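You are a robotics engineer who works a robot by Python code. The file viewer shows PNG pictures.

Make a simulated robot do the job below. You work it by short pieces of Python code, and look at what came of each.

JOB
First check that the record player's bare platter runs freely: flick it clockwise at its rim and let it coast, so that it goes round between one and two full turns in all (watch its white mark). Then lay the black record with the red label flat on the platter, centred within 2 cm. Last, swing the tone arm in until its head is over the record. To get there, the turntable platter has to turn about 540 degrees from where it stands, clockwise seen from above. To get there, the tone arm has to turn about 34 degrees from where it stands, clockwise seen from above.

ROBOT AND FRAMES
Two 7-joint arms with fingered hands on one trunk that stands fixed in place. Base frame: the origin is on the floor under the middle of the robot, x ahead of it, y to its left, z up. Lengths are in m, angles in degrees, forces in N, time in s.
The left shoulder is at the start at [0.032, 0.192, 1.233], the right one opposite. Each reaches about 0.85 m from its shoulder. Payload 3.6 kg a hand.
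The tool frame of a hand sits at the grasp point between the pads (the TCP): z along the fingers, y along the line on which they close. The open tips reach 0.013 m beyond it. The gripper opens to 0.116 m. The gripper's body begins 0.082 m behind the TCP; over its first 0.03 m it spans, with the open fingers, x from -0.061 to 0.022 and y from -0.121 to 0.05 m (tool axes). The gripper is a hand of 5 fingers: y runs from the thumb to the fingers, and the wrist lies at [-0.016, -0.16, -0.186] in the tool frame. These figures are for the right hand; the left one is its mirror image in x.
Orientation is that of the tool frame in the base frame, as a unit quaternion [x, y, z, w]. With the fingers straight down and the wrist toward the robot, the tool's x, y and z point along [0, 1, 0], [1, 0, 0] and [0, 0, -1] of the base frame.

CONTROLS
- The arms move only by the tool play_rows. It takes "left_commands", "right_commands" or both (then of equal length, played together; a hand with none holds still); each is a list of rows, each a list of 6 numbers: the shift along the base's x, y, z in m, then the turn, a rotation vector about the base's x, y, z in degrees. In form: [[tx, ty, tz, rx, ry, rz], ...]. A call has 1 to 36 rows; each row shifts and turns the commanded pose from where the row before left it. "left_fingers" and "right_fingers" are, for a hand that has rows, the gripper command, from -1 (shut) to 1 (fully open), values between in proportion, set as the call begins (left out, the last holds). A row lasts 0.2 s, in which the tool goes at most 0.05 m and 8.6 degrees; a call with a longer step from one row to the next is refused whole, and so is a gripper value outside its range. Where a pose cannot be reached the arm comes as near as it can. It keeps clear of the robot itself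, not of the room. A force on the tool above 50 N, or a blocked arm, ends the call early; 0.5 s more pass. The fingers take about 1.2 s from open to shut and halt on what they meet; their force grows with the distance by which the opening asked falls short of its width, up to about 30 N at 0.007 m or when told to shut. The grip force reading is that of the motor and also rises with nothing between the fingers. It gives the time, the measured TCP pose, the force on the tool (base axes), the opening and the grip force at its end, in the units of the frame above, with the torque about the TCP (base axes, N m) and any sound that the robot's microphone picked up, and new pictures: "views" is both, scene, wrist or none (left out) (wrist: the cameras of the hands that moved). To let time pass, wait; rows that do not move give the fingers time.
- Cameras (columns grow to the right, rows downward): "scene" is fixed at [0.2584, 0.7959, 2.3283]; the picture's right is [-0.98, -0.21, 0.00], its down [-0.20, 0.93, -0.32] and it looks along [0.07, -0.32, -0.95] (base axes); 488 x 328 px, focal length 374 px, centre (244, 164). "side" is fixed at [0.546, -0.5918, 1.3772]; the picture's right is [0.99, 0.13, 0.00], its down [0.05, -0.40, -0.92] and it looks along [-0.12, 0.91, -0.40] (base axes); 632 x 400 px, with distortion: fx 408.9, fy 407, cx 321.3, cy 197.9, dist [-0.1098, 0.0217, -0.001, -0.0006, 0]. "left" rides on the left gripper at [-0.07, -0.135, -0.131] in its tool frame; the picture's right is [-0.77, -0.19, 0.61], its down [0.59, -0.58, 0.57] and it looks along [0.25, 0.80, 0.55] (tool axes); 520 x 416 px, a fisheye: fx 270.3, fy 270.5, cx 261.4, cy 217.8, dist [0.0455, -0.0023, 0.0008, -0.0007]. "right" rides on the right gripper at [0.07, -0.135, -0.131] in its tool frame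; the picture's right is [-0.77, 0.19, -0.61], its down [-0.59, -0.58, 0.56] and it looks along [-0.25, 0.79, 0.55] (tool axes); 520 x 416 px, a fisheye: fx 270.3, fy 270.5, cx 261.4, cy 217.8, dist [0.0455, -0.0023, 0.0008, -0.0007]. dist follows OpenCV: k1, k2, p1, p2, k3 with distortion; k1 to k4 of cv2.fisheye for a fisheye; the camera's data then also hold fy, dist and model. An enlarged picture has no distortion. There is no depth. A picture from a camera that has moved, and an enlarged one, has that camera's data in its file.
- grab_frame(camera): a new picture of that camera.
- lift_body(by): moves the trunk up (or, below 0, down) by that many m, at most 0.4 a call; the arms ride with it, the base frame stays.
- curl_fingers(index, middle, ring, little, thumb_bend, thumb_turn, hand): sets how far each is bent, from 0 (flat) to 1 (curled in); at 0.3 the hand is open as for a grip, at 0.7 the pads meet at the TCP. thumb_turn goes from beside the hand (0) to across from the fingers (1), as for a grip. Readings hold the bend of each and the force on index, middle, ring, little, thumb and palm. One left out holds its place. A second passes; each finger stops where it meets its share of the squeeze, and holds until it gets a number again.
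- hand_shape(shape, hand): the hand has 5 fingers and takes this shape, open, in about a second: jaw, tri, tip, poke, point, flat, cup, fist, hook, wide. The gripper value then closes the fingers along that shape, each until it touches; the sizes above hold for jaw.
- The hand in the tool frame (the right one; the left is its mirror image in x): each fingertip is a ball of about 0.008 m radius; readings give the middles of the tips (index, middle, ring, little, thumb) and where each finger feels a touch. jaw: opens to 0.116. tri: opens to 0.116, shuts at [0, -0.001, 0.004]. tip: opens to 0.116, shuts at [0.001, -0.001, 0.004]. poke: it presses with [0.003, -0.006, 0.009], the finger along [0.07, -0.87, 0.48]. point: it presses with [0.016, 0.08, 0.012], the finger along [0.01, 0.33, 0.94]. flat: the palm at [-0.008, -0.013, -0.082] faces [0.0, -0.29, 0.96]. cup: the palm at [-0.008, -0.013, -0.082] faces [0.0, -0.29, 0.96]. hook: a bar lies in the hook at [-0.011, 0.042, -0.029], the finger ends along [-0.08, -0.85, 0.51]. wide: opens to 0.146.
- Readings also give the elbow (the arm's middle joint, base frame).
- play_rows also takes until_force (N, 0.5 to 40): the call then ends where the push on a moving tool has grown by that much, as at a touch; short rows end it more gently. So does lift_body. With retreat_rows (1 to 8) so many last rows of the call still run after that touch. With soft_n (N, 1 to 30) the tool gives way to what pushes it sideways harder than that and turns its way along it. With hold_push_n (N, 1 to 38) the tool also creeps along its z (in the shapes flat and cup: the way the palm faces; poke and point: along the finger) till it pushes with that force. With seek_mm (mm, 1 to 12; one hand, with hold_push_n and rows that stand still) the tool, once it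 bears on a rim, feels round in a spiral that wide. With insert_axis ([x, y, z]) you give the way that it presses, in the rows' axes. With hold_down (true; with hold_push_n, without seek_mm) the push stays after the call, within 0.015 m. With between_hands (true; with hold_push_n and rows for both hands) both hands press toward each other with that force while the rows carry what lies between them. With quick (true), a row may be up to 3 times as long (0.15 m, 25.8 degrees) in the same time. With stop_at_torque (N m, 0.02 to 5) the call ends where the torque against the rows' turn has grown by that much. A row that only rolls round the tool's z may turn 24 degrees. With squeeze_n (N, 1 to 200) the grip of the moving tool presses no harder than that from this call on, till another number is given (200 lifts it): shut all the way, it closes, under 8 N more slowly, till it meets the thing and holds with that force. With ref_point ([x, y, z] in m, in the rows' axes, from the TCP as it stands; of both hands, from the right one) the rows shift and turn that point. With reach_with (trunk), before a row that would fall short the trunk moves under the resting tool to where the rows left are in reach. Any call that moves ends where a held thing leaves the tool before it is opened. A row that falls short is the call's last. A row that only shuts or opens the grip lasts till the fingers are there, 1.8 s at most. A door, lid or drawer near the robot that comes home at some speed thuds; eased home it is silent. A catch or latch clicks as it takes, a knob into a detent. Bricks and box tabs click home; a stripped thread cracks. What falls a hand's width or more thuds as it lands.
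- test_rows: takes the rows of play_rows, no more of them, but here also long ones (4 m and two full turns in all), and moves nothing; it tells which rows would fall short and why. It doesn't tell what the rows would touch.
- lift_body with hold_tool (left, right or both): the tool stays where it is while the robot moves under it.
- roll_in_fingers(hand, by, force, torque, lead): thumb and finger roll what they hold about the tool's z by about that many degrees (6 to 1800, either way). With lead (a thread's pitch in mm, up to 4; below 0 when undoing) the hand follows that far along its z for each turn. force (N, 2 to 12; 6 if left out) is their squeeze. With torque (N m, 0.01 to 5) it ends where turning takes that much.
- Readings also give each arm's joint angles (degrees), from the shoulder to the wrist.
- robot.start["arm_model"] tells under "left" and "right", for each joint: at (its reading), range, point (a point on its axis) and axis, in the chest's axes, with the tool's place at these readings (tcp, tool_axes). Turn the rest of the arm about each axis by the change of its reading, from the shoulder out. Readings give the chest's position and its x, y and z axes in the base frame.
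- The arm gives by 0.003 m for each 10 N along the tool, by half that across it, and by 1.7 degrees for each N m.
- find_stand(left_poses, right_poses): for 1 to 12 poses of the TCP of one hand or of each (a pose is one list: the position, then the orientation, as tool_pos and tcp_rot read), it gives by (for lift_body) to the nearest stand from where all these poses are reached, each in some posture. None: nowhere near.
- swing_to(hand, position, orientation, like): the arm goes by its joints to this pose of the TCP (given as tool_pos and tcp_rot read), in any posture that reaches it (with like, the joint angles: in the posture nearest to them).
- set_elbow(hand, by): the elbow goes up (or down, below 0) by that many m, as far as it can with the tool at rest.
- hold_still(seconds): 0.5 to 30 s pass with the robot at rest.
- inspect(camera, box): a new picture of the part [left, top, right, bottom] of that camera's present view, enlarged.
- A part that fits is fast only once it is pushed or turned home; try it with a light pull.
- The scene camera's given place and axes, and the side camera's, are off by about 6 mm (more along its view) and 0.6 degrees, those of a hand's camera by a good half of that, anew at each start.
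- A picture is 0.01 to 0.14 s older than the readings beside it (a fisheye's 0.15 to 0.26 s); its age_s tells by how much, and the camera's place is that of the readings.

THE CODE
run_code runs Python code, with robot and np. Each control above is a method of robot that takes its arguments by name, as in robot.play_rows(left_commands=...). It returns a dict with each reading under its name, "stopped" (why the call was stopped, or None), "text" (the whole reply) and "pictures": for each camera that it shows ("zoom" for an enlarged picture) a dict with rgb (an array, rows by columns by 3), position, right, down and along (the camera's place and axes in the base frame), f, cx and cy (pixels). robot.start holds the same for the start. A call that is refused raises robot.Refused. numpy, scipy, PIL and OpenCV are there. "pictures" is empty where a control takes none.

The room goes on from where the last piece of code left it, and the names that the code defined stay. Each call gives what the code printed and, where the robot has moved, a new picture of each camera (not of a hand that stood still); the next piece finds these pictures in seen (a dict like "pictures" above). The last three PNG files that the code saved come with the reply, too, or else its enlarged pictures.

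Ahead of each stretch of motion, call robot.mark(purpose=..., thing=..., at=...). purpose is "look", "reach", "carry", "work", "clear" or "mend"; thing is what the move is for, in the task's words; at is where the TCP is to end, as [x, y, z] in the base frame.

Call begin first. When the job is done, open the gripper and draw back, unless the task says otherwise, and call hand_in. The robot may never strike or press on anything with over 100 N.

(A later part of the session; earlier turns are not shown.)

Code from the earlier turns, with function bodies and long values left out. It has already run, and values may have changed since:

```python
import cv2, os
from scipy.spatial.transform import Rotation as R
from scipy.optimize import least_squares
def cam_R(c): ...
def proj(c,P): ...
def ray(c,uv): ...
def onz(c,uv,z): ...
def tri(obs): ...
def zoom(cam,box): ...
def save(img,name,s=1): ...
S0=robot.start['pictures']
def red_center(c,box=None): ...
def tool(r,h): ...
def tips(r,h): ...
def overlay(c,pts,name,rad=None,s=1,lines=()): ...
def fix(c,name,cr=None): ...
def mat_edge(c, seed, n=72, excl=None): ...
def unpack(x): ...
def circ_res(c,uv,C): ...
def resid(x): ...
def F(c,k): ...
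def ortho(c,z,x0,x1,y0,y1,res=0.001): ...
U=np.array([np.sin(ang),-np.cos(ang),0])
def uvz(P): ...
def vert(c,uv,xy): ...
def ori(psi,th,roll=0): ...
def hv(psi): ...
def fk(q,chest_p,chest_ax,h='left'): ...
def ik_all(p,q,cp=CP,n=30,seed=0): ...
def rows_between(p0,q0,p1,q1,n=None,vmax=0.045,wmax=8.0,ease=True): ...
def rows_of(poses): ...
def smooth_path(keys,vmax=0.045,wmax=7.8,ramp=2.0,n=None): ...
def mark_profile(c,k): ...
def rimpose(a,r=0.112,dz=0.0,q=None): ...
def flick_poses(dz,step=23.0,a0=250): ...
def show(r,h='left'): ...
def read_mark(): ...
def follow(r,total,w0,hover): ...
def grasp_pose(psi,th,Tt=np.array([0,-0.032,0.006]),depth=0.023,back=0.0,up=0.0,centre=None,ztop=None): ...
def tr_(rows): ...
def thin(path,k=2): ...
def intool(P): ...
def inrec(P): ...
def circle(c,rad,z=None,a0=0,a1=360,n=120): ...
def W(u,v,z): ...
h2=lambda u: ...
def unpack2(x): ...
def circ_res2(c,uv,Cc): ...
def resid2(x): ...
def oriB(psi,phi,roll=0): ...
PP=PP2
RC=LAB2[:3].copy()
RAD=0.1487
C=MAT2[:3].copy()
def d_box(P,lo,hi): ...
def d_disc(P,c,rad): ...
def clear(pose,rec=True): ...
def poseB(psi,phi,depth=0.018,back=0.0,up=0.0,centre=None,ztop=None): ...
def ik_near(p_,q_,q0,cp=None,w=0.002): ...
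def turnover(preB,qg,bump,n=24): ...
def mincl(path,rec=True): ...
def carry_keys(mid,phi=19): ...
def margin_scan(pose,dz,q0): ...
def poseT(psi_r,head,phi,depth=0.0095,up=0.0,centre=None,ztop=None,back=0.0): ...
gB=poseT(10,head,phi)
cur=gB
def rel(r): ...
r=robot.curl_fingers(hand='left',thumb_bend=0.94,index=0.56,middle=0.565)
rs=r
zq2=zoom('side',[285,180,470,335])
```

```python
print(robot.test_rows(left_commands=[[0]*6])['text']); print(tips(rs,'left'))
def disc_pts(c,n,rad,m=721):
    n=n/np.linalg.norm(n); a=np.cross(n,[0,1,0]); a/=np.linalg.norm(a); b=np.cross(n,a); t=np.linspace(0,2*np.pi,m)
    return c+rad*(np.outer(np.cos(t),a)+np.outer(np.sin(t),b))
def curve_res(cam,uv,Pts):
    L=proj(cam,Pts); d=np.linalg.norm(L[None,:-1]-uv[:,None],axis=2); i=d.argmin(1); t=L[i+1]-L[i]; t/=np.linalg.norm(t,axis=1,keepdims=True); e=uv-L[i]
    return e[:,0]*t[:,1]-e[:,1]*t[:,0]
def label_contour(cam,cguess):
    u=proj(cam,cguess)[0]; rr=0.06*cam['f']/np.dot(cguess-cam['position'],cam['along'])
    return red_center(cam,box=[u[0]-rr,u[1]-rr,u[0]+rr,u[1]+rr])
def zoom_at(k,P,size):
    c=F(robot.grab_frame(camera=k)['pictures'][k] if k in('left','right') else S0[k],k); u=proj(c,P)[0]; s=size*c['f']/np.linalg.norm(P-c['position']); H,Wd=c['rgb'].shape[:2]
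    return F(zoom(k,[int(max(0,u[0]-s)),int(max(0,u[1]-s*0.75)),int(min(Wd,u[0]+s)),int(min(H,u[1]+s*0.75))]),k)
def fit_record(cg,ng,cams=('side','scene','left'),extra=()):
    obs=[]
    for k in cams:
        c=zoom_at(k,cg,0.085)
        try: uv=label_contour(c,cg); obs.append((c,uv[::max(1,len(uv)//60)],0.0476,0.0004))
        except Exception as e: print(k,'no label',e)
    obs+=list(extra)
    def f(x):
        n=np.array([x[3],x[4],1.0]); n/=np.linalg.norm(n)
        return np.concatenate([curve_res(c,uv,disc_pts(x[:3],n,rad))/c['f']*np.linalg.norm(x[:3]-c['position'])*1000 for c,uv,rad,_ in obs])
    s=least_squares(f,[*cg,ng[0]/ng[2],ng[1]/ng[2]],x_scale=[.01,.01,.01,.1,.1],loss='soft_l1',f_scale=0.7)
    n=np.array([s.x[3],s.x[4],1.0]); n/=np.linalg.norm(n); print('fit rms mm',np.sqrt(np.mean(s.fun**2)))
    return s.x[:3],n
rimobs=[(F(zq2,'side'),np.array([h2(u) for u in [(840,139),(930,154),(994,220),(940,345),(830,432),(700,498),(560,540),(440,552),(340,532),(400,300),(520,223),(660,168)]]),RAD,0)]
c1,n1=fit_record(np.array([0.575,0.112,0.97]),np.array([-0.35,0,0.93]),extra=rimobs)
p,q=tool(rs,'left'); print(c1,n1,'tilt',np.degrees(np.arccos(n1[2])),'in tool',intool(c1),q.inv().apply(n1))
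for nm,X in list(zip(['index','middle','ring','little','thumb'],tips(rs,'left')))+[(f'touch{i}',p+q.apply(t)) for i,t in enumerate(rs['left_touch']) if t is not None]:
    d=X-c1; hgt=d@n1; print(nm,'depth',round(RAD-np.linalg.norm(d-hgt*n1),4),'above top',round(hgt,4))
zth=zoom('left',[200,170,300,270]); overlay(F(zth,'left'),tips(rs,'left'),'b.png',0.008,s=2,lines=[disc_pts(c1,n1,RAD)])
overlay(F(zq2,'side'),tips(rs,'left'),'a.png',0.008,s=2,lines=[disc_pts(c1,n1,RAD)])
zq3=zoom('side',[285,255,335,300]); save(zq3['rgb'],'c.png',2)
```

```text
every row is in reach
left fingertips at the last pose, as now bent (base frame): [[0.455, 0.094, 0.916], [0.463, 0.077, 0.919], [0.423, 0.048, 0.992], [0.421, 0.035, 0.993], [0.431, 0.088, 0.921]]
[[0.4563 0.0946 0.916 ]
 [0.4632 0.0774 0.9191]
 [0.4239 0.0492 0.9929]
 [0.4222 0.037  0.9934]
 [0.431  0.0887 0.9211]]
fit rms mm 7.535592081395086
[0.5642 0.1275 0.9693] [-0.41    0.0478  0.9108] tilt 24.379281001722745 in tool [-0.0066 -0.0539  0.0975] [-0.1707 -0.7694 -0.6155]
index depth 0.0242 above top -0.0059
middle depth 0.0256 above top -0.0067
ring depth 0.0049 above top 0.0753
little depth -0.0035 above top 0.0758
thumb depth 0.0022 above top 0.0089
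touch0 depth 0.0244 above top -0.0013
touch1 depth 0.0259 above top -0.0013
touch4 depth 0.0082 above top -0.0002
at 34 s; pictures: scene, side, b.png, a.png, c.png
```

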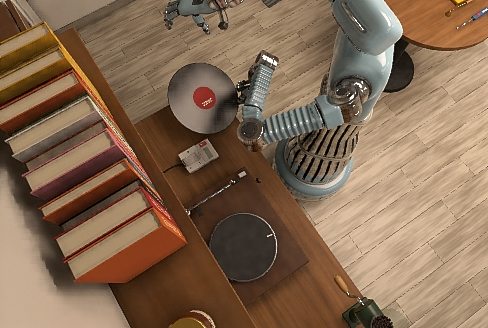

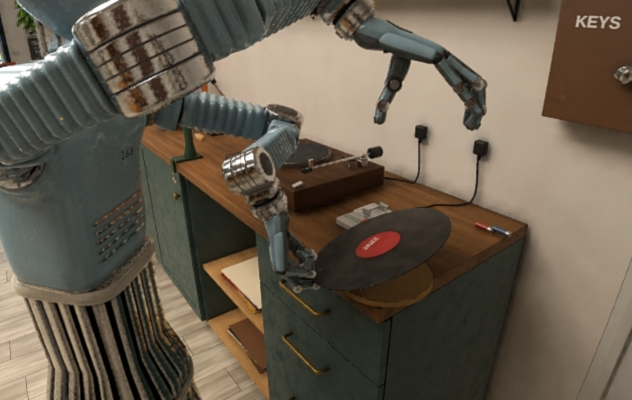

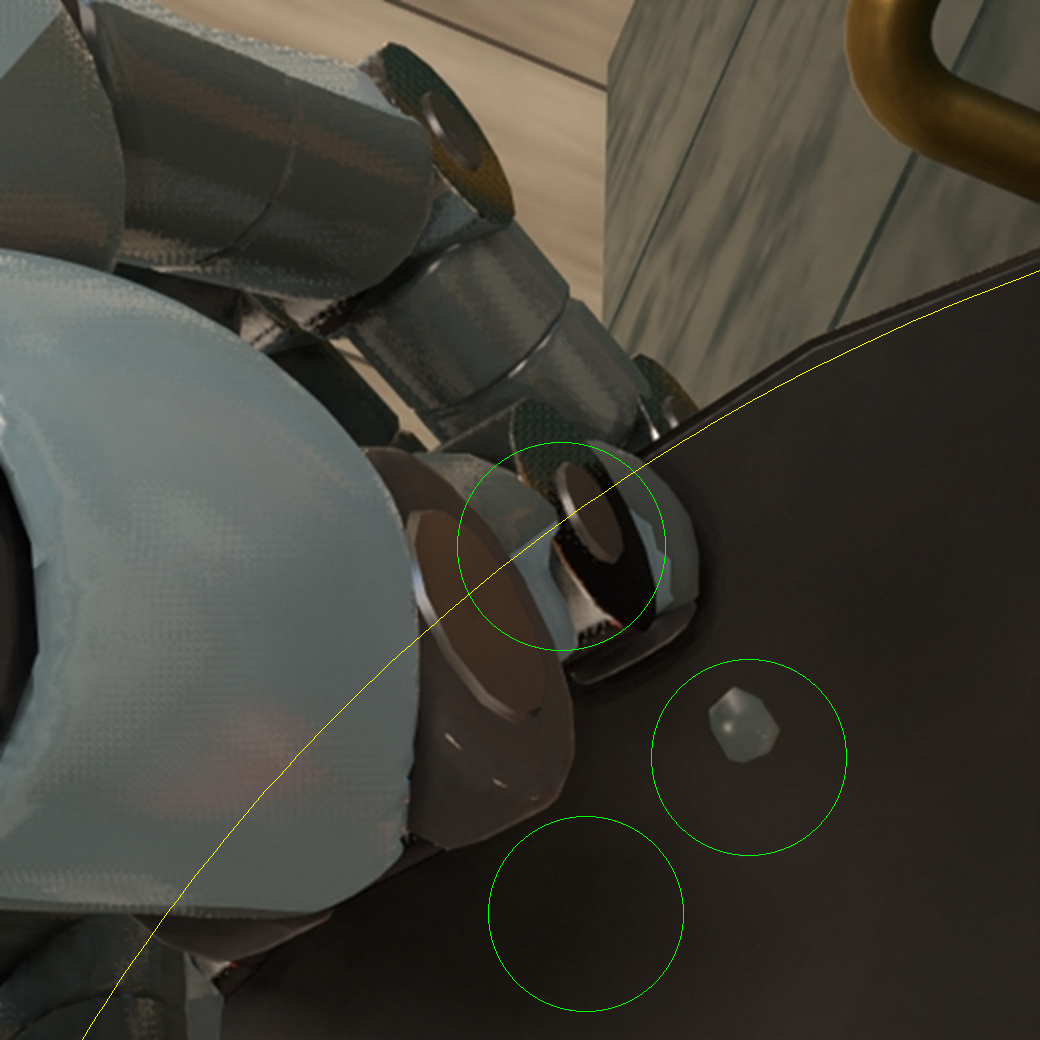

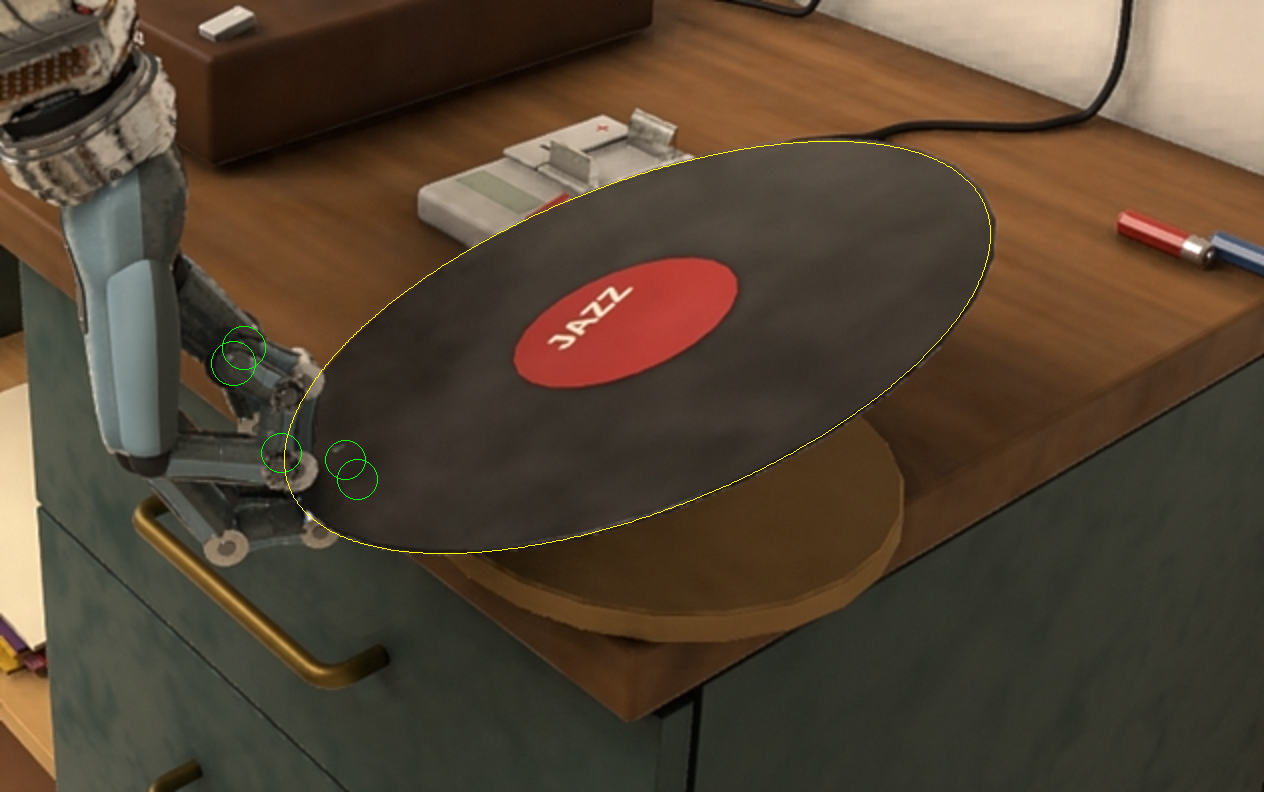

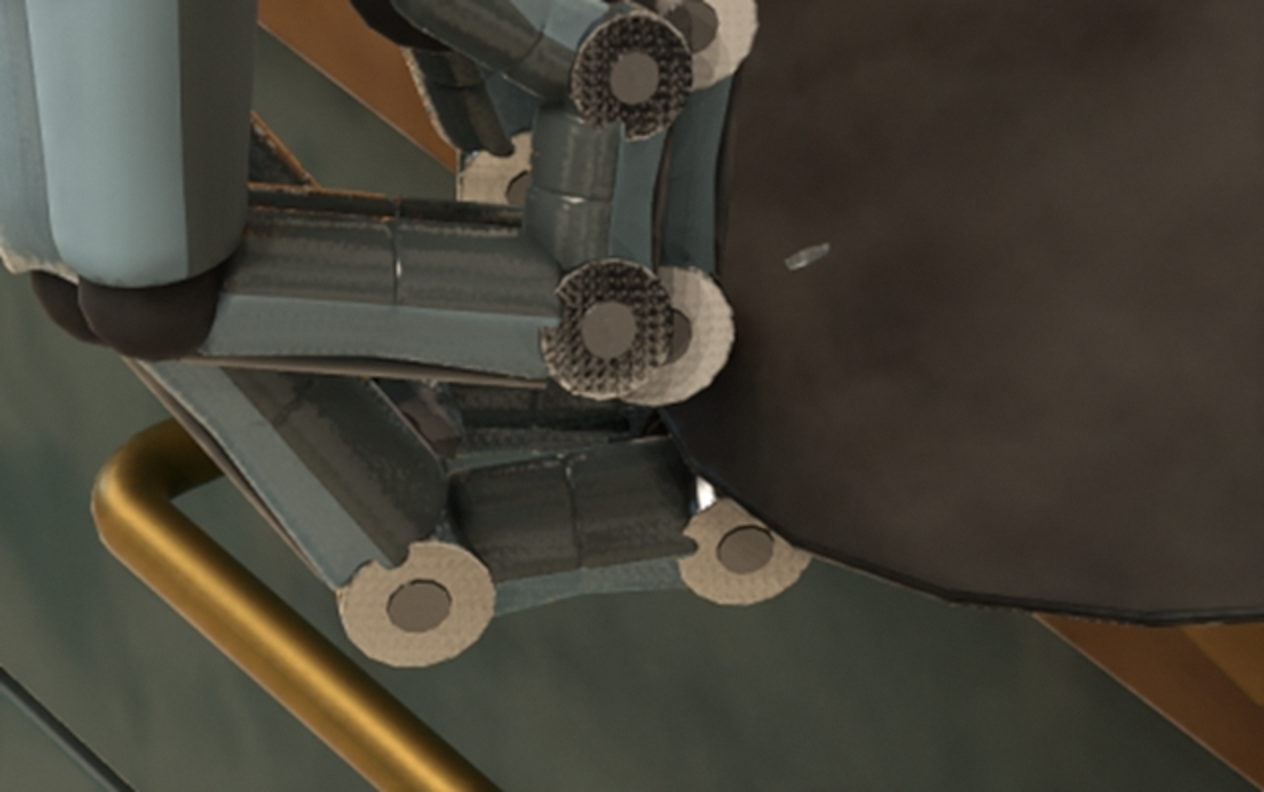

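```python
def report(r,c,n):
    p,q=tool(r,'left'); print('centre',c,'normal',n,'tilt',round(np.degrees(np.arccos(n[2])),1),'in tool',q.inv().apply(c-p),q.inv().apply(n))
    for nm,X in list(zip(['index','middle','ring','little','thumb'],tips(r,'left')))+[(f'touch{i}',p+q.apply(t)) for i,t in enumerate(r.get('left_touch') or []) if t is not None]:
        d=X-c; hgt=d@n; print('  ',nm,'depth',round(RAD-np.linalg.norm(d-hgt*n),4),'above top',round(hgt,4))
r=robot.hold_still(seconds=0.8); show(r); rs=r; print(r.get('left_mean force'))
c1,n1=fit_record(c1,n1,cams=('scene','left')); report(r,c1,n1)
zq2=zoom('side',[285,180,470,335]); overlay(F(zq2,'side'),tips(rs,'left'),'a.png',0.008,s=2,lines=[disc_pts(c1,n1,RAD)])
```

```text
t 34.6 stopped None
  tool_pos [0.4627, 0.0882, 0.9446]
  tcp_rot [0.646, -0.472, 0.354, -0.485]
  force [-1.1, 0.6, 0.9]
  ft_torque [-0.05, 0.14, 0.04]
  opening 0.0135
  bend [0.54, 0.54, 1.0, 1.0, 0.66, 1.0]
  finger forces [8.2, 2.7, 0.0, 0.1, 9.5, 0.1]
  fingertips [[-0.0113, 0.0296, 0.0052], [0.0095, 0.0317, 0.0038], [0.0252, -0.0327, -0.0603], [0.0363, -0.0316, -0.0656], [-0.0108, 0.0322, -0.0231]]
  joint angles [67.1, 41.7, -71.6, 123.7, 47.7, -100.1, -71.3]
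  elbow [0.328, 0.3182, 1.1532]
  left_touch [[-0.0106, 0.0259, 0.0015], [0.009, 0.0266, -0.0002], None, None, [-0.0059, 0.0352, -0.0148]]
[-0.03, 0.14, -0.07]
fit rms mm 2.2697861948215112
centre [0.5709 0.1352 0.9343] normal [-0.1455 -0.0107  0.9893] tilt 8.4 in tool [-0.0119 -0.0229  0.1156] [-0.0345 -0.9103 -0.4126]
   index depth 0.0265 above top -0.0022
   middle depth 0.0226 above top -0.0043
   ring depth -0.0124 above top 0.0802
   little depth -0.0206 above top 0.081
   thumb depth -0.0003 above top 0.007
   touch0 depth 0.0247 above top 0.0026
   touch1 depth 0.0211 above top 0.002
   touch4 depth 0.0059 above top 0.0007
at 35 s; pictures: scene, side, a.png
```

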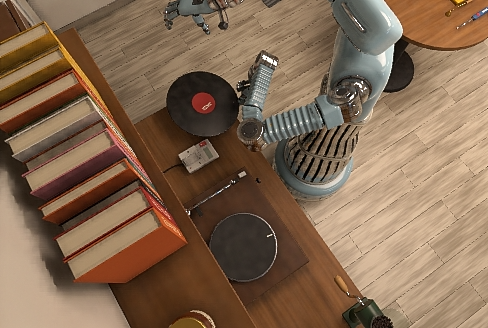

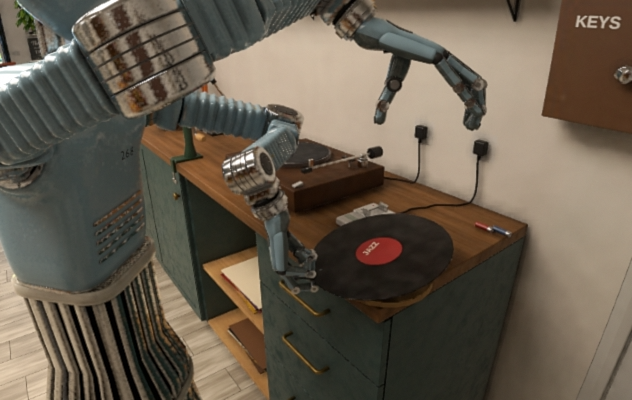

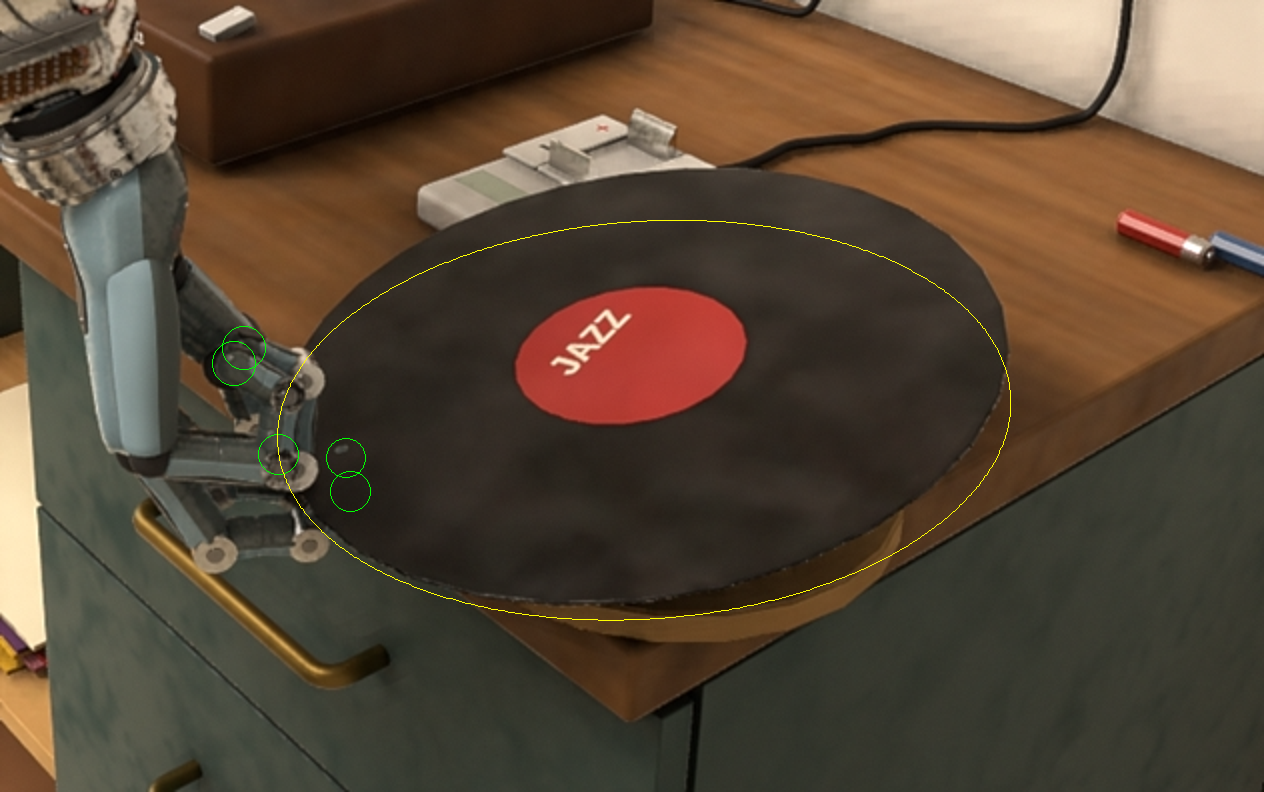

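```python
r=robot.hold_still(seconds=1.2); show(r); rs=r; print(r.get('left_mean force'))
c1,n1=fit_record(c1,n1,cams=('scene','left','side')); report(r,c1,n1)
zq2=zoom('side',[285,180,470,335]); overlay(F(zq2,'side'),tips(rs,'left'),'a.png',0.008,s=2,lines=[disc_pts(c1,n1,RAD)])
zth=zoom('left',[200,170,300,270]); overlay(F(zth,'left'),tips(rs,'left'),'b.png',0.008,s=2,lines=[disc_pts(c1,n1,RAD)])
```

```text
t 35.8 stopped None
  tool_pos [0.4627, 0.0881, 0.9446]
  tcp_rot [0.646, -0.472, 0.354, -0.485]
  force [0.0, 0.1, -1.3]
  ft_torque [-0.08, 0.16, 0.02]
  opening 0.0133
  bend [0.55, 0.55, 1.0, 1.0, 0.96, 1.0]
  finger forces [10.4, 4.4, 0.0, 0.0, 13.5, 0.0]
  fingertips [[-0.0113, 0.0296, 0.0052], [0.011, 0.03, 0.0033], [0.0252, -0.0327, -0.0603], [0.0363, -0.0316, -0.0656], [-0.0108, 0.0322, -0.0231]]
  joint angles [67.1, 41.7, -71.6, 123.7, 47.7, -100.1, -71.3]
  elbow [0.328, 0.3182, 1.1532]
  left_touch [[-0.0106, 0.0247, 0.0019], [0.0082, 0.0259, 0.0002], None, None, [-0.0041, 0.033, -0.0139]]
[0.05, -0.24, 0.1]
fit rms mm 1.574082503450335
centre [0.5635 0.138  0.964 ] normal [-0.3378 -0.0471  0.94  ] tilt 19.9 in tool [-0.0169 -0.0497  0.1013] [-0.0584 -0.8087 -0.5853]
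   index depth 0.0242 above top -0.0082
   middle depth 0.0196 above top -0.0087
   ring depth 0.0003 above top 0.0784
   little depth -0.0082 above top 0.08
   thumb depth -0.0002 above top 0.0063
   touch0 depth 0.0244 above top -0.0023
   touch1 depth 0.02 above top -0.0034
   touch4 depth 0.0063 above top -0.0002
at 36 s; pictures: scene, side, a.png, b.png
```

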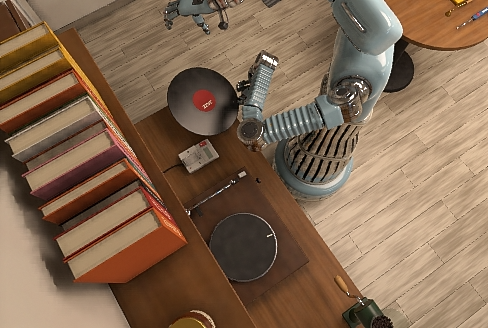

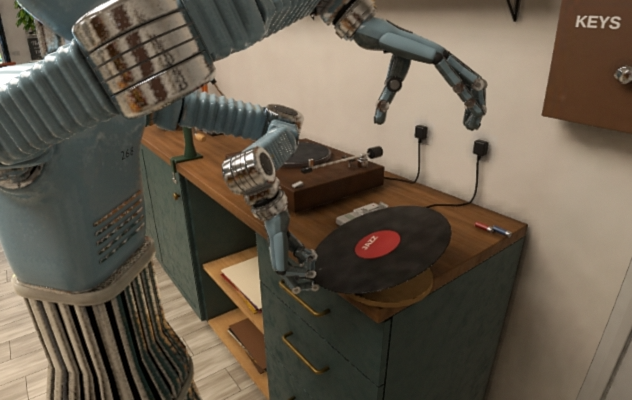

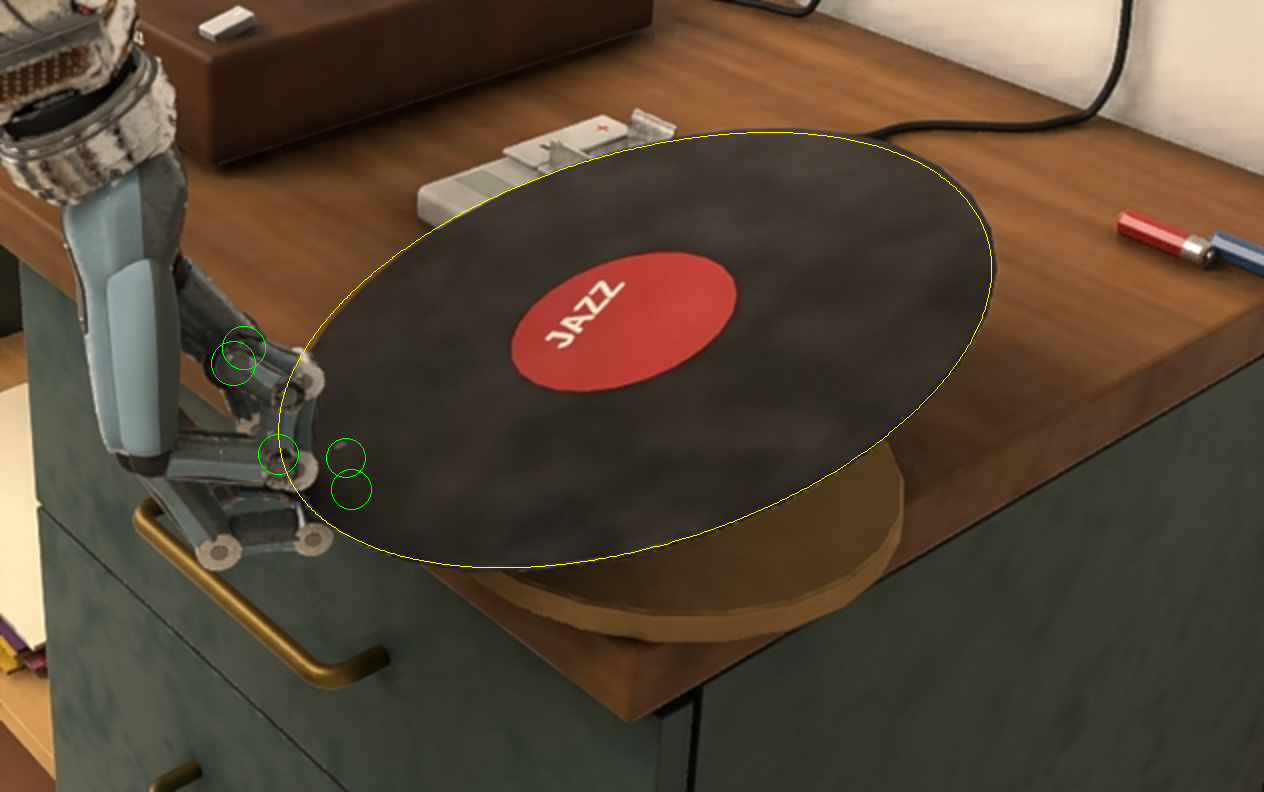

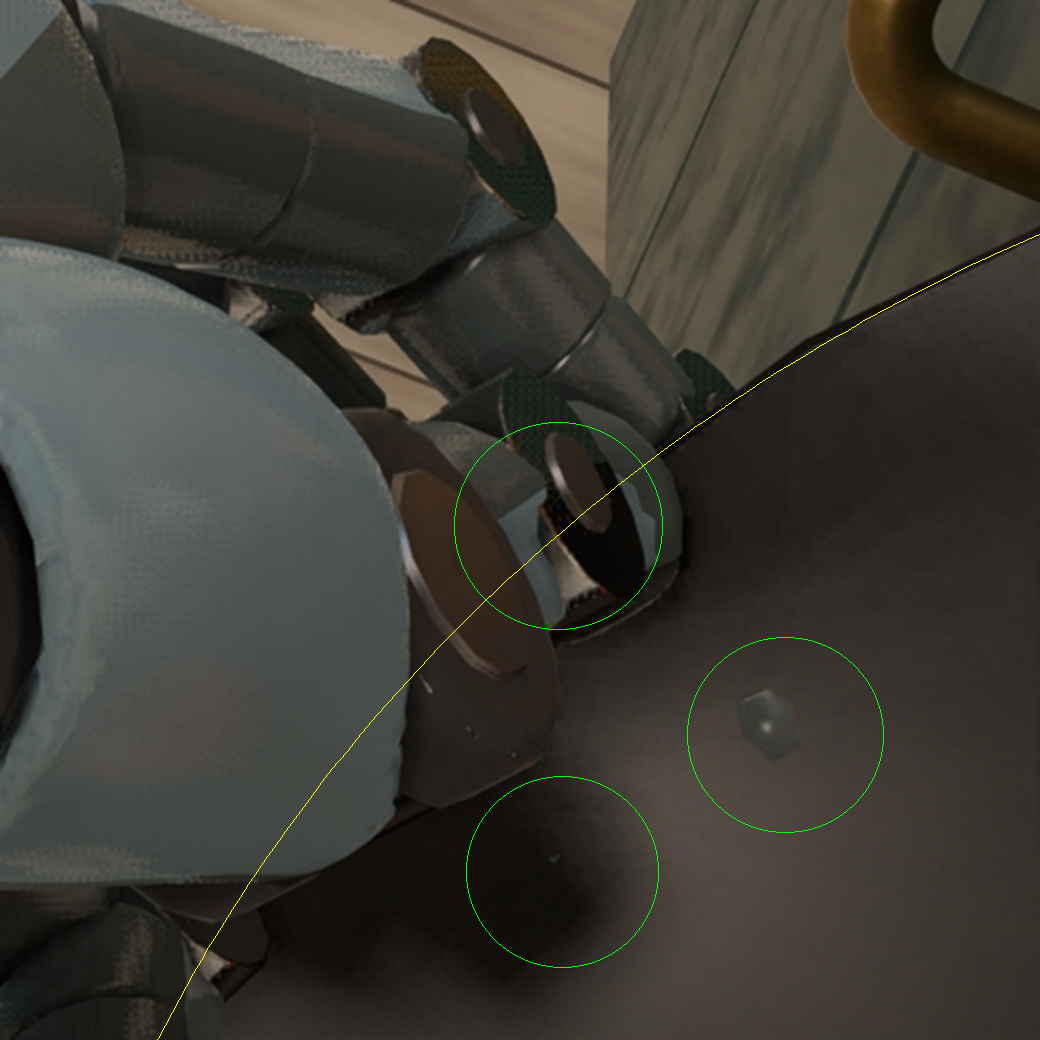

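```python
def lab_px():
    out=[]
    for k,box in (('left',[270,250,450,416]),('side',[335,215,425,275])):
        c=zoom(k,box); uv=red_center(c); e=cv2.fitEllipse(uv.astype(np.float32)); out.append(np.round([*e[0],*e[1],e[2]],1))
    return out
print(lab_px())
r=robot.hold_still(seconds=0.6); print(lab_px()); print(r['left_finger forces'],r['left_fingertips'],r['left_touch']); rs=r
```

```text
[array([211.2, 231. , 221.9, 252.9, 108.5]), array([297.4, 191.2, 158.9, 306. ,  70.8])]
[array([211.1, 231.1, 222.1, 253.1, 108.6]), array([297.4, 191.2, 158.9, 305.9,  70.8])]
[10.5, 4.5, 0.0, 0.0, 13.5, 0.1] [[-0.0113, 0.0296, 0.0052], [0.011, 0.03, 0.0033], [0.0252, -0.0327, -0.0603], [0.0363, -0.0316, -0.0656], [-0.0108, 0.0322, -0.0231]] [[-0.0108, 0.025, 0.0024], [0.0093, 0.026, -0.0006], None, None, [-0.0055, 0.0339, -0.0138]]
at 36 s; pictures: scene, side, 226_zoom.png, 228_zoom.png, 229_zoom.png
```

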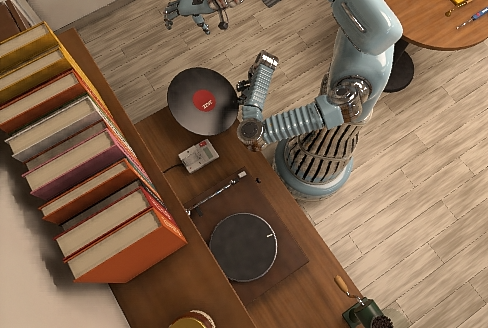

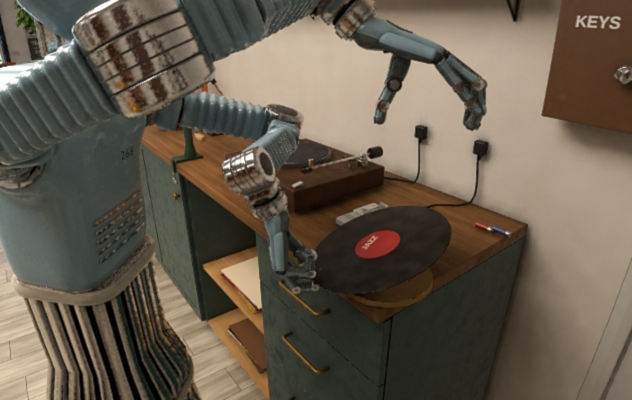

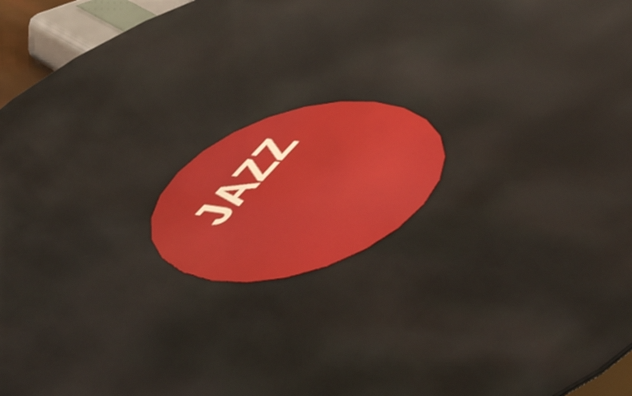

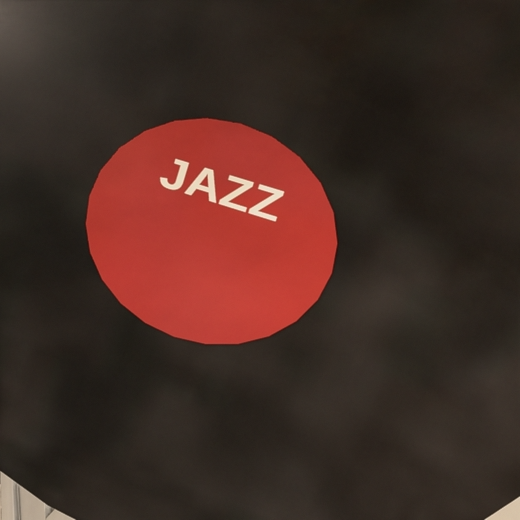

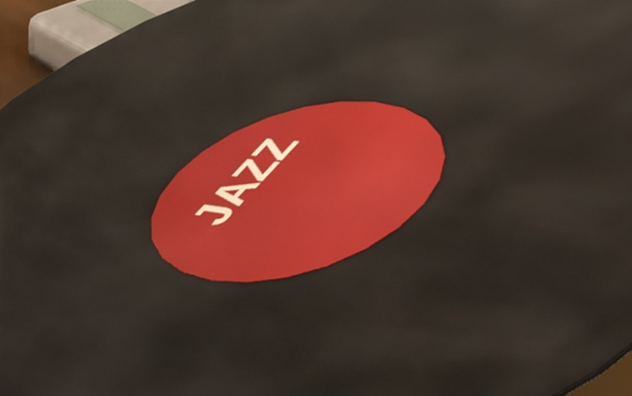

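```python
def rim_obs(cam,c,n,w_m=0.006,N=90,excl=None):
    P=disc_pts(c,n,RAD,N+1)[:-1]; u=proj(cam,P); uo=proj(cam,c+(P-c)*1.02); 
    t=np.roll(u,-1,0)-np.roll(u,1,0); nn=np.c_[t[:,1],-t[:,0]]; nn/=np.linalg.norm(nn,axis=1,keepdims=True); nn*=np.sign(((uo-u)*nn).sum(1))[:,None]
    im=cv2.GaussianBlur(cam['rgb'].astype(np.float32),(0,0),0.8); H,Wd=im.shape[:2]; out=[]
    for i in range(N):
        if excl is not None and np.linalg.norm(P[i]-excl[0])<excl[1]: continue
        w=max(4,w_m*cam['f']/np.linalg.norm(P[i]-cam['position'])); s=np.arange(-w,w,0.25); xy=(u[i]+s[:,None]*nn[i]).astype(np.float32)
        if xy.min()<2 or xy[:,0].max()>Wd-3 or xy[:,1].max()>H-3: continue
        v=cv2.remap(im,xy[None,:,0],xy[None,:,1],cv2.INTER_LINEAR)[0]
        g=np.linalg.norm(v[4:]-v[:-4],axis=1); j=g.argmax()
        if g[j]>5: out.append(xy[j+2])
    return np.array(out,float)
def label_obs(cam,c,n,N=48):
    P=disc_pts(c,n,0.0476,N+1)[:-1]; u0=proj(cam,c)[0]; u=proj(cam,P); im=cv2.GaussianBlur(cam['rgb'].astype(np.float32),(0,0),0.7); H,Wd=im.shape[:2]; out=[]
    red=im[...,0]-0.5*(im[...,1]+im[...,2])
    for i in range(N):
        s=np.linspace(0.6,1.45,120); xy=(u0+s[:,None]*(u[i]-u0)).astype(np.float32)
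        if xy.min()<2 or xy[:,0].max()>Wd-3 or xy[:,1].max()>H-3: continue
        v=cv2.remap(red,xy[None,:,0],xy[None,:,1],cv2.INTER_LINEAR)[0]
        hi=np.percentile(v,85); lo=v[-1]
        if hi-lo<40: continue
        j=np.where(v>(hi+lo)/2)[0][-1]; out.append(xy[j])
    return np.array(out,float)
def fit2(c,n,cams=('side','scene','left'),excl=None,fixn=False,iters=3,name=None):
    Cs={k:zoom_at(k,c,0.2) for k in cams}
    for it in range(iters):
        obs=[]
        for k,cam in Cs.items():
            a=label_obs(cam,c,n); 
            if len(a): obs.append((k,cam,a,0.0476))
            if it>0:
                a=rim_obs(cam,c,n,0.008 if it==1 else 0.004,excl=excl)
                if len(a): obs.append((k,cam,a,RAD))
        def f(x):
            nn=np.array([x[3],x[4],1.0]); nn/=np.linalg.norm(nn)
            return np.concatenate([curve_res(cam,uv,disc_pts(x[:3],nn,rad,361))/cam['f']*np.linalg.norm(x[:3]-cam['position'])*1000*(0.5 if k=='left' else 1) for k,cam,uv,rad in obs])
        s=least_squares(f,[*c,n[0]/n[2],n[1]/n[2]],x_scale=[.01,.01,.01,.1,.1],loss='cauchy' if it else 'soft_l1',f_scale=0.8)
        c=s.x[:3]; n=np.array([s.x[3],s.x[4],1.0]); n/=np.linalg.norm(n)
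    print('median res mm',np.median(np.abs(s.fun)),[(k,len(uv)) for k,_,uv,_ in obs])
    if name:
        for nm,(k,cam) in zip(name,Cs.items()): overlay(cam,[],nm,lines=[disc_pts(c,n,RAD),disc_pts(c,n,0.0476)])
    return c,n
p,q=tool(rs,'left'); c1,n1=fit2(c1,n1,excl=(p,0.07),name=('a.png','b.png','c.png')); report(rs,c1,n1)
ct=q.inv().apply(c1-p); nt=q.inv().apply(n1)
```

```text
median res mm 0.580375153230483 [('side', 48), ('side', 77), ('scene', 48), ('scene', 74), ('left', 48), ('left', 60)]
centre [0.5649 0.1364 0.9657] normal [-0.3507 -0.0543  0.9349] tilt 20.8 in tool [-0.0149 -0.0516  0.1017] [-0.0554 -0.7997 -0.5978]
   index depth 0.0228 above top -0.0075
   middle depth 0.0185 above top -0.0079
   ring depth 0.0008 above top 0.0795
   little depth -0.0076 above top 0.0812
   thumb depth -0.0015 above top 0.0074
   touch0 depth 0.0233 above top -0.0021
   touch1 depth 0.0181 above top -0.0023
   touch4 depth 0.0047 above top 0.0001
at 36 s; pictures: a.png, b.png, c.png
```

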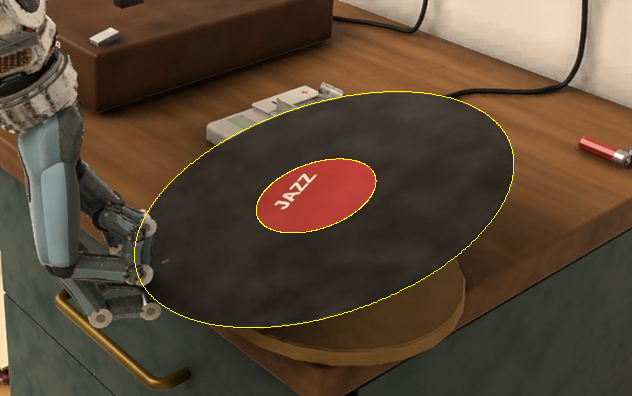

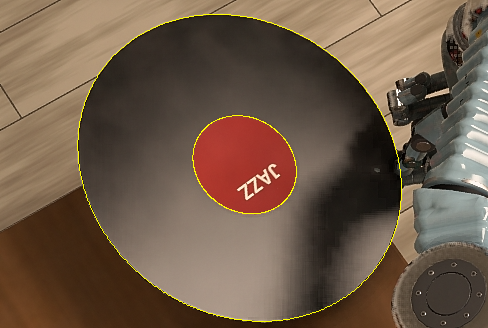

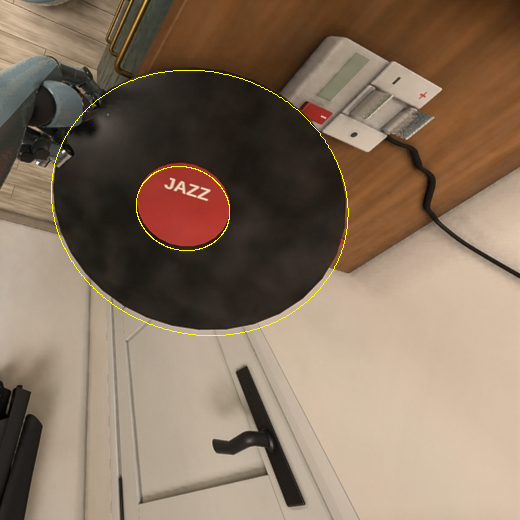

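```python
g_t=np.array([-0.004,0.0254,0.0014]); 
def set_grip(ct_,nt_):
    global ct,nt,et,Lg,Rt,gt
    ct,nt=ct_,nt_; gt=g_t-((g_t-ct)@nt)*nt; et=ct-gt; Lg=np.linalg.norm(et); et=et/Lg; Rt=R.from_matrix(np.stack([et,np.cross(nt,et),nt],1))
set_grip(ct,nt)
def rec_pose(G,psi,tilt,roll=0):
    Rw=R.from_euler('ZYX',[psi,-tilt,roll],degrees=True); q_=Rw*Rt.inv(); return np.array(G)-q_.apply(gt),q_
p,q=tool(rs,'left'); G0=p+q.apply(gt); eul=(q*Rt).as_euler('ZYX',degrees=True); print(G0,eul,Lg)
def place_G(psi,up,off=0.006): return np.r_[(C-(Lg+off)*hv(psi))[:2],C[2]+0.002+up]
def rec_clear(pose):
    P=disc_pts(pose[0]+pose[1].apply(ct),pose[1].apply(nt),RAD,73); cc=pose[0]+pose[1].apply(ct); P=np.vstack([P,cc+(P-cc)*0.6,cc+(P-cc)*0.3])
    Fg=pose[0]+pose[1].apply([[-0.011,0.048,-0.008],[0.011,0.05,-0.008],[-0.02,0.055,-0.045],[0.005,0.055,-0.045]])
    boxes={'arm':([0.195,-0.12,0.9],[0.225,0.17,1.036]),'chg':([0.36,-0.12,0.9],[0.48,0.03,0.95]),'wall':([-1,0.25,0],[2,1,3]),'plinth':([-0.165,-0.166,0.9],[0.246,0.167,0.9686]),'table':([-2,-0.266,0],[0.67,0.3,0.917])}
    return {k:round(float(min(d_box(P,*map(np.array,b)).min(),d_box(Fg,*map(np.array,b)).min()-0.01)),3) for k,b in boxes.items()}
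print(uvz(PP['dot']),uvz(PP['redline']))
cands={}
for psiP in (44.5,36):
  for nm,mid in {'a':[((0.455,0.10,0.99),24,20),((0.45,0.27,1.085),28,16),((0.35,0.46,1.10),38,10)],
               'b':[((0.455,0.10,0.99),24,20),((0.43,0.28,1.075),32,14),((0.32,0.46,1.085),42,8)],
               'c':[((0.455,0.10,0.99),22,20),((0.44,0.27,1.08),22,12),((0.34,0.46,1.09),30,6)]}.items():
    keys=[cur]+[rec_pose(G,a,t_) for G,a,t_ in mid]+[rec_pose(place_G(psiP,0.06)+0.02*U,psiP,2),rec_pose(place_G(psiP,0.022),psiP,0)]
    path=smooth_path(keys,vmax=0.036,wmax=5,ramp=3.0); rows=rows_of(path); cs=[rec_clear(x) for x in path[2:]]
    tail=[path[-1],rec_pose(place_G(psiP,0.006),psiP,0),rec_pose(place_G(psiP,-0.003),psiP,-22),rec_pose(place_G(psiP,-0.003,0.05),psiP,-22)]
    cands[psiP,nm]=path
    print(psiP,nm,len(rows),{k:min(c[k] for c in cs) for k in cs[0]},tr_(rows+rows_of(tail)))
```

```text
[0.4552 0.0901 0.9219] [ 22.8932 -20.2088  -4.9572] 0.12688457400752623
[[ 0.4311 -0.0164  0.9262]] [[ 0.4285 -0.075   0.9312]]
44.5 a 23 {'arm': 0.032, 'chg': 0.037, 'wall': 0.083, 'plinth': 0.017, 'table': 0.025} every row is in reach
44.5 b 22 {'arm': 0.031, 'chg': 0.037, 'wall': 0.102, 'plinth': 0.017, 'table': 0.025} every row is in reach
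44.5 c 23 {'arm': 0.028, 'chg': 0.036, 'wall': 0.09, 'plinth': 0.017, 'table': 0.025} every row is in reach
36 a 23 {'arm': 0.034, 'chg': 0.038, 'wall': 0.084, 'plinth': 0.017, 'table': 0.025} every row is in reach
36 b 23 {'arm': 0.031, 'chg': 0.036, 'wall': 0.101, 'plinth': 0.017, 'table': 0.025} every row is in reach
36 c 23 {'arm': 0.028, 'chg': 0.036, 'wall': 0.09, 'plinth': 0.017, 'table': 0.025} every row is in reach
at 36 s; pictures: scene, side
```

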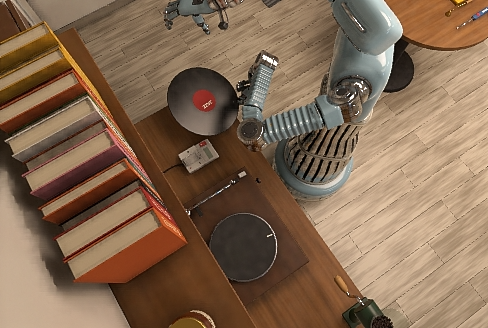

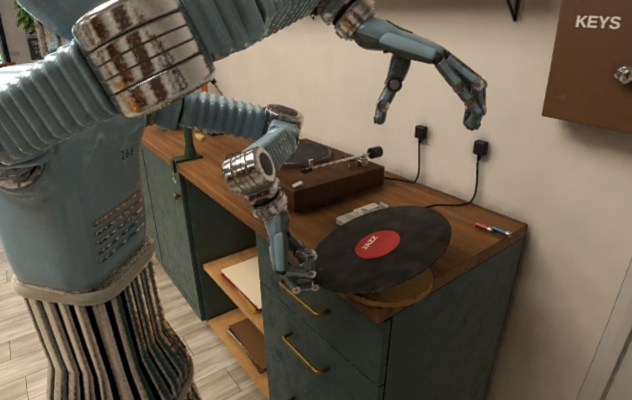

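```python
psiP=44.5
mid=[((0.455,0.10,0.99),24,20),((0.445,0.27,1.09),29,17),((0.34,0.465,1.105),39,12)]
keys=[cur]+[rec_pose(G,a,t_) for G,a,t_ in mid]+[rec_pose(place_G(psiP,0.07)+0.02*U,psiP,6),rec_pose(place_G(psiP,0.028),psiP,3)]
path=smooth_path(keys,vmax=0.033,wmax=5,ramp=3.5); rows=rows_of(path); cs=[rec_clear(x) for x in path[2:]]
tail=[path[-1],rec_pose(place_G(psiP,0.006),psiP,0),rec_pose(place_G(psiP,-0.003),psiP,-22),rec_pose(place_G(psiP,-0.003,0.05),psiP,-22)]
tt=tr_(rows+rows_of(tail)); print(len(rows),{k:min(c[k] for c in cs) for k in cs[0]},tt)
if tt.startswith('every row'):
    robot.mark(purpose='carry',thing='the black record with the red label, to the platter',at=[float(x) for x in path[-1][0]])
    r=robot.play_rows(left_commands=rows); cur=path[-1]; show(r); rs=r; print(cur[0])
    p,q=tool(r,'left'); c2,n2=fit2(p+q.apply(ct),q.apply(nt),excl=(p,0.07),name=('a.png','b.png','c.png')); report(r,c2,n2); print(uvz(c2))
```

```text
25 {'arm': 0.038, 'chg': 0.031, 'wall': 0.089, 'plinth': 0.022, 'table': 0.024} every row is in reach
t 42.1 stopped None
  tool_pos [0.2105, 0.5812, 1.0371]
  tcp_rot [0.793, -0.388, 0.174, -0.438]
  force [-0.4, 0.1, -2.2]
  ft_torque [-0.11, 0.08, -0.01]
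  opening 0.0136
  bend [0.55, 0.55, 1.0, 1.0, 0.96, 1.0]
  finger forces [10.9, 4.5, 0.0, 0.1, 13.9, 0.0]
  fingertips [[-0.0113, 0.0296, 0.0052], [0.011, 0.03, 0.0033], [0.0252, -0.0327, -0.0603], [0.0363, -0.0316, -0.0656], [-0.0108, 0.0322, -0.0231]]
  joint angles [74.5, 141.9, -95.4, 120.7, 99.0, -63.3, -147.5]
  elbow [-0.0817, 0.4373, 1.3705]
  left_touch [[-0.0109, 0.0248, 0.0023], [0.0093, 0.0256, -0.0003], None, None, [-0.0053, 0.0342, -0.0144]]
[0.2107 0.5796 1.0379]
median res mm 0.41705236031425486 [('side', 48), ('side', 76), ('scene', 48), ('scene', 39), ('left', 48), ('left', 46)]
centre [0.2894 0.6618 1.025 ] normal [-0.0354 -0.0334  0.9988] tilt 2.8 in tool [-0.0106 -0.0519  0.1002] [-0.0607 -0.8005 -0.5962]
   index depth 0.0238 above top -0.0085
   middle depth 0.0203 above top -0.0091
   ring depth 0.0027 above top 0.0782
   little depth -0.0054 above top 0.0798
   thumb depth -0.0005 above top 0.0062
   touch0 depth 0.0243 above top -0.003
   touch1 depth 0.0202 above top -0.0033
   touch4 depth 0.0052 above top -0.0009
[[ 0.0028 -0.0066  1.025 ]]
at 42 s; pictures: scene, left, side, a.png, b.png, c.png
```

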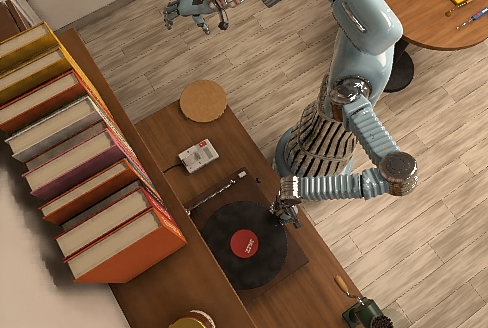

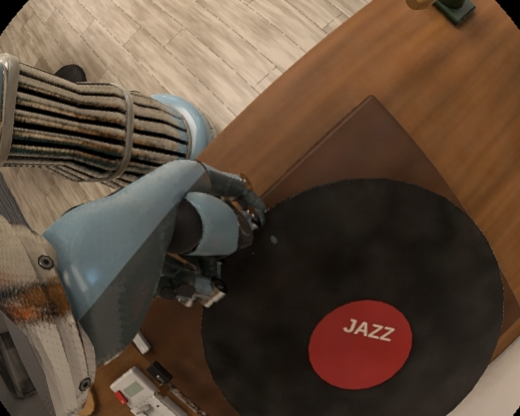

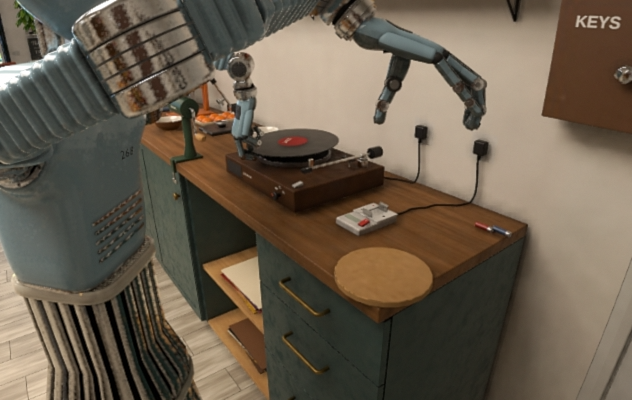

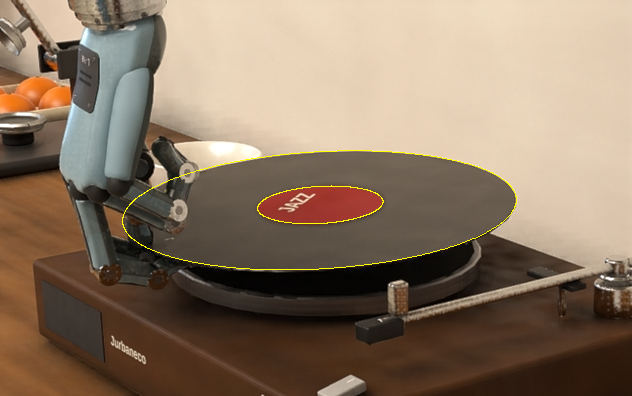

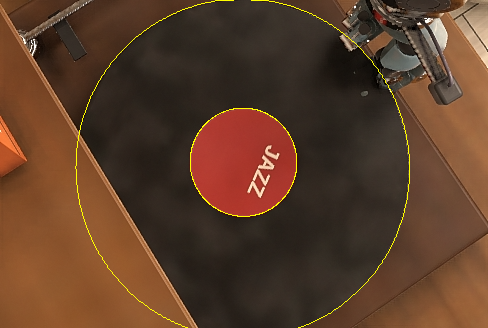

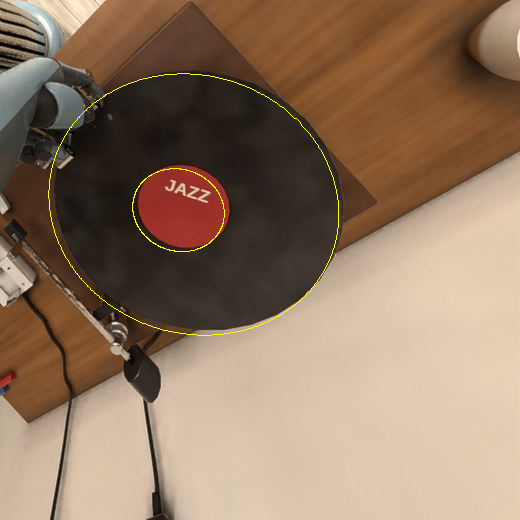

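```python
zf=zoom('side',[222,118,282,172]); zf=F(zf,'side')
overlay(zf,tips(rs,'left'),'a.png',0.008,s=2,lines=[circle(C,0.118,0.9875),np.array([W(-0.165,0.167,0.9685),W(-0.165,-0.166,0.9685),W(0.246,-0.166,0.9685)])])
zf2=F(zoom('left',[190,150,300,260]),'left'); overlay(zf2,tips(rs,'left'),'b.png',0.008,s=2)
print(uvz(tips(rs,'left')))
```

```text
[[-0.009  -0.1304  1.0104]
 [ 0.0131 -0.134   1.0097]
 [ 0.0314 -0.1534  1.0961]
 [ 0.0421 -0.1593  1.0975]
 [-0.0096 -0.1554  1.024 ]]
at 42 s; pictures: a.png, b.png
```

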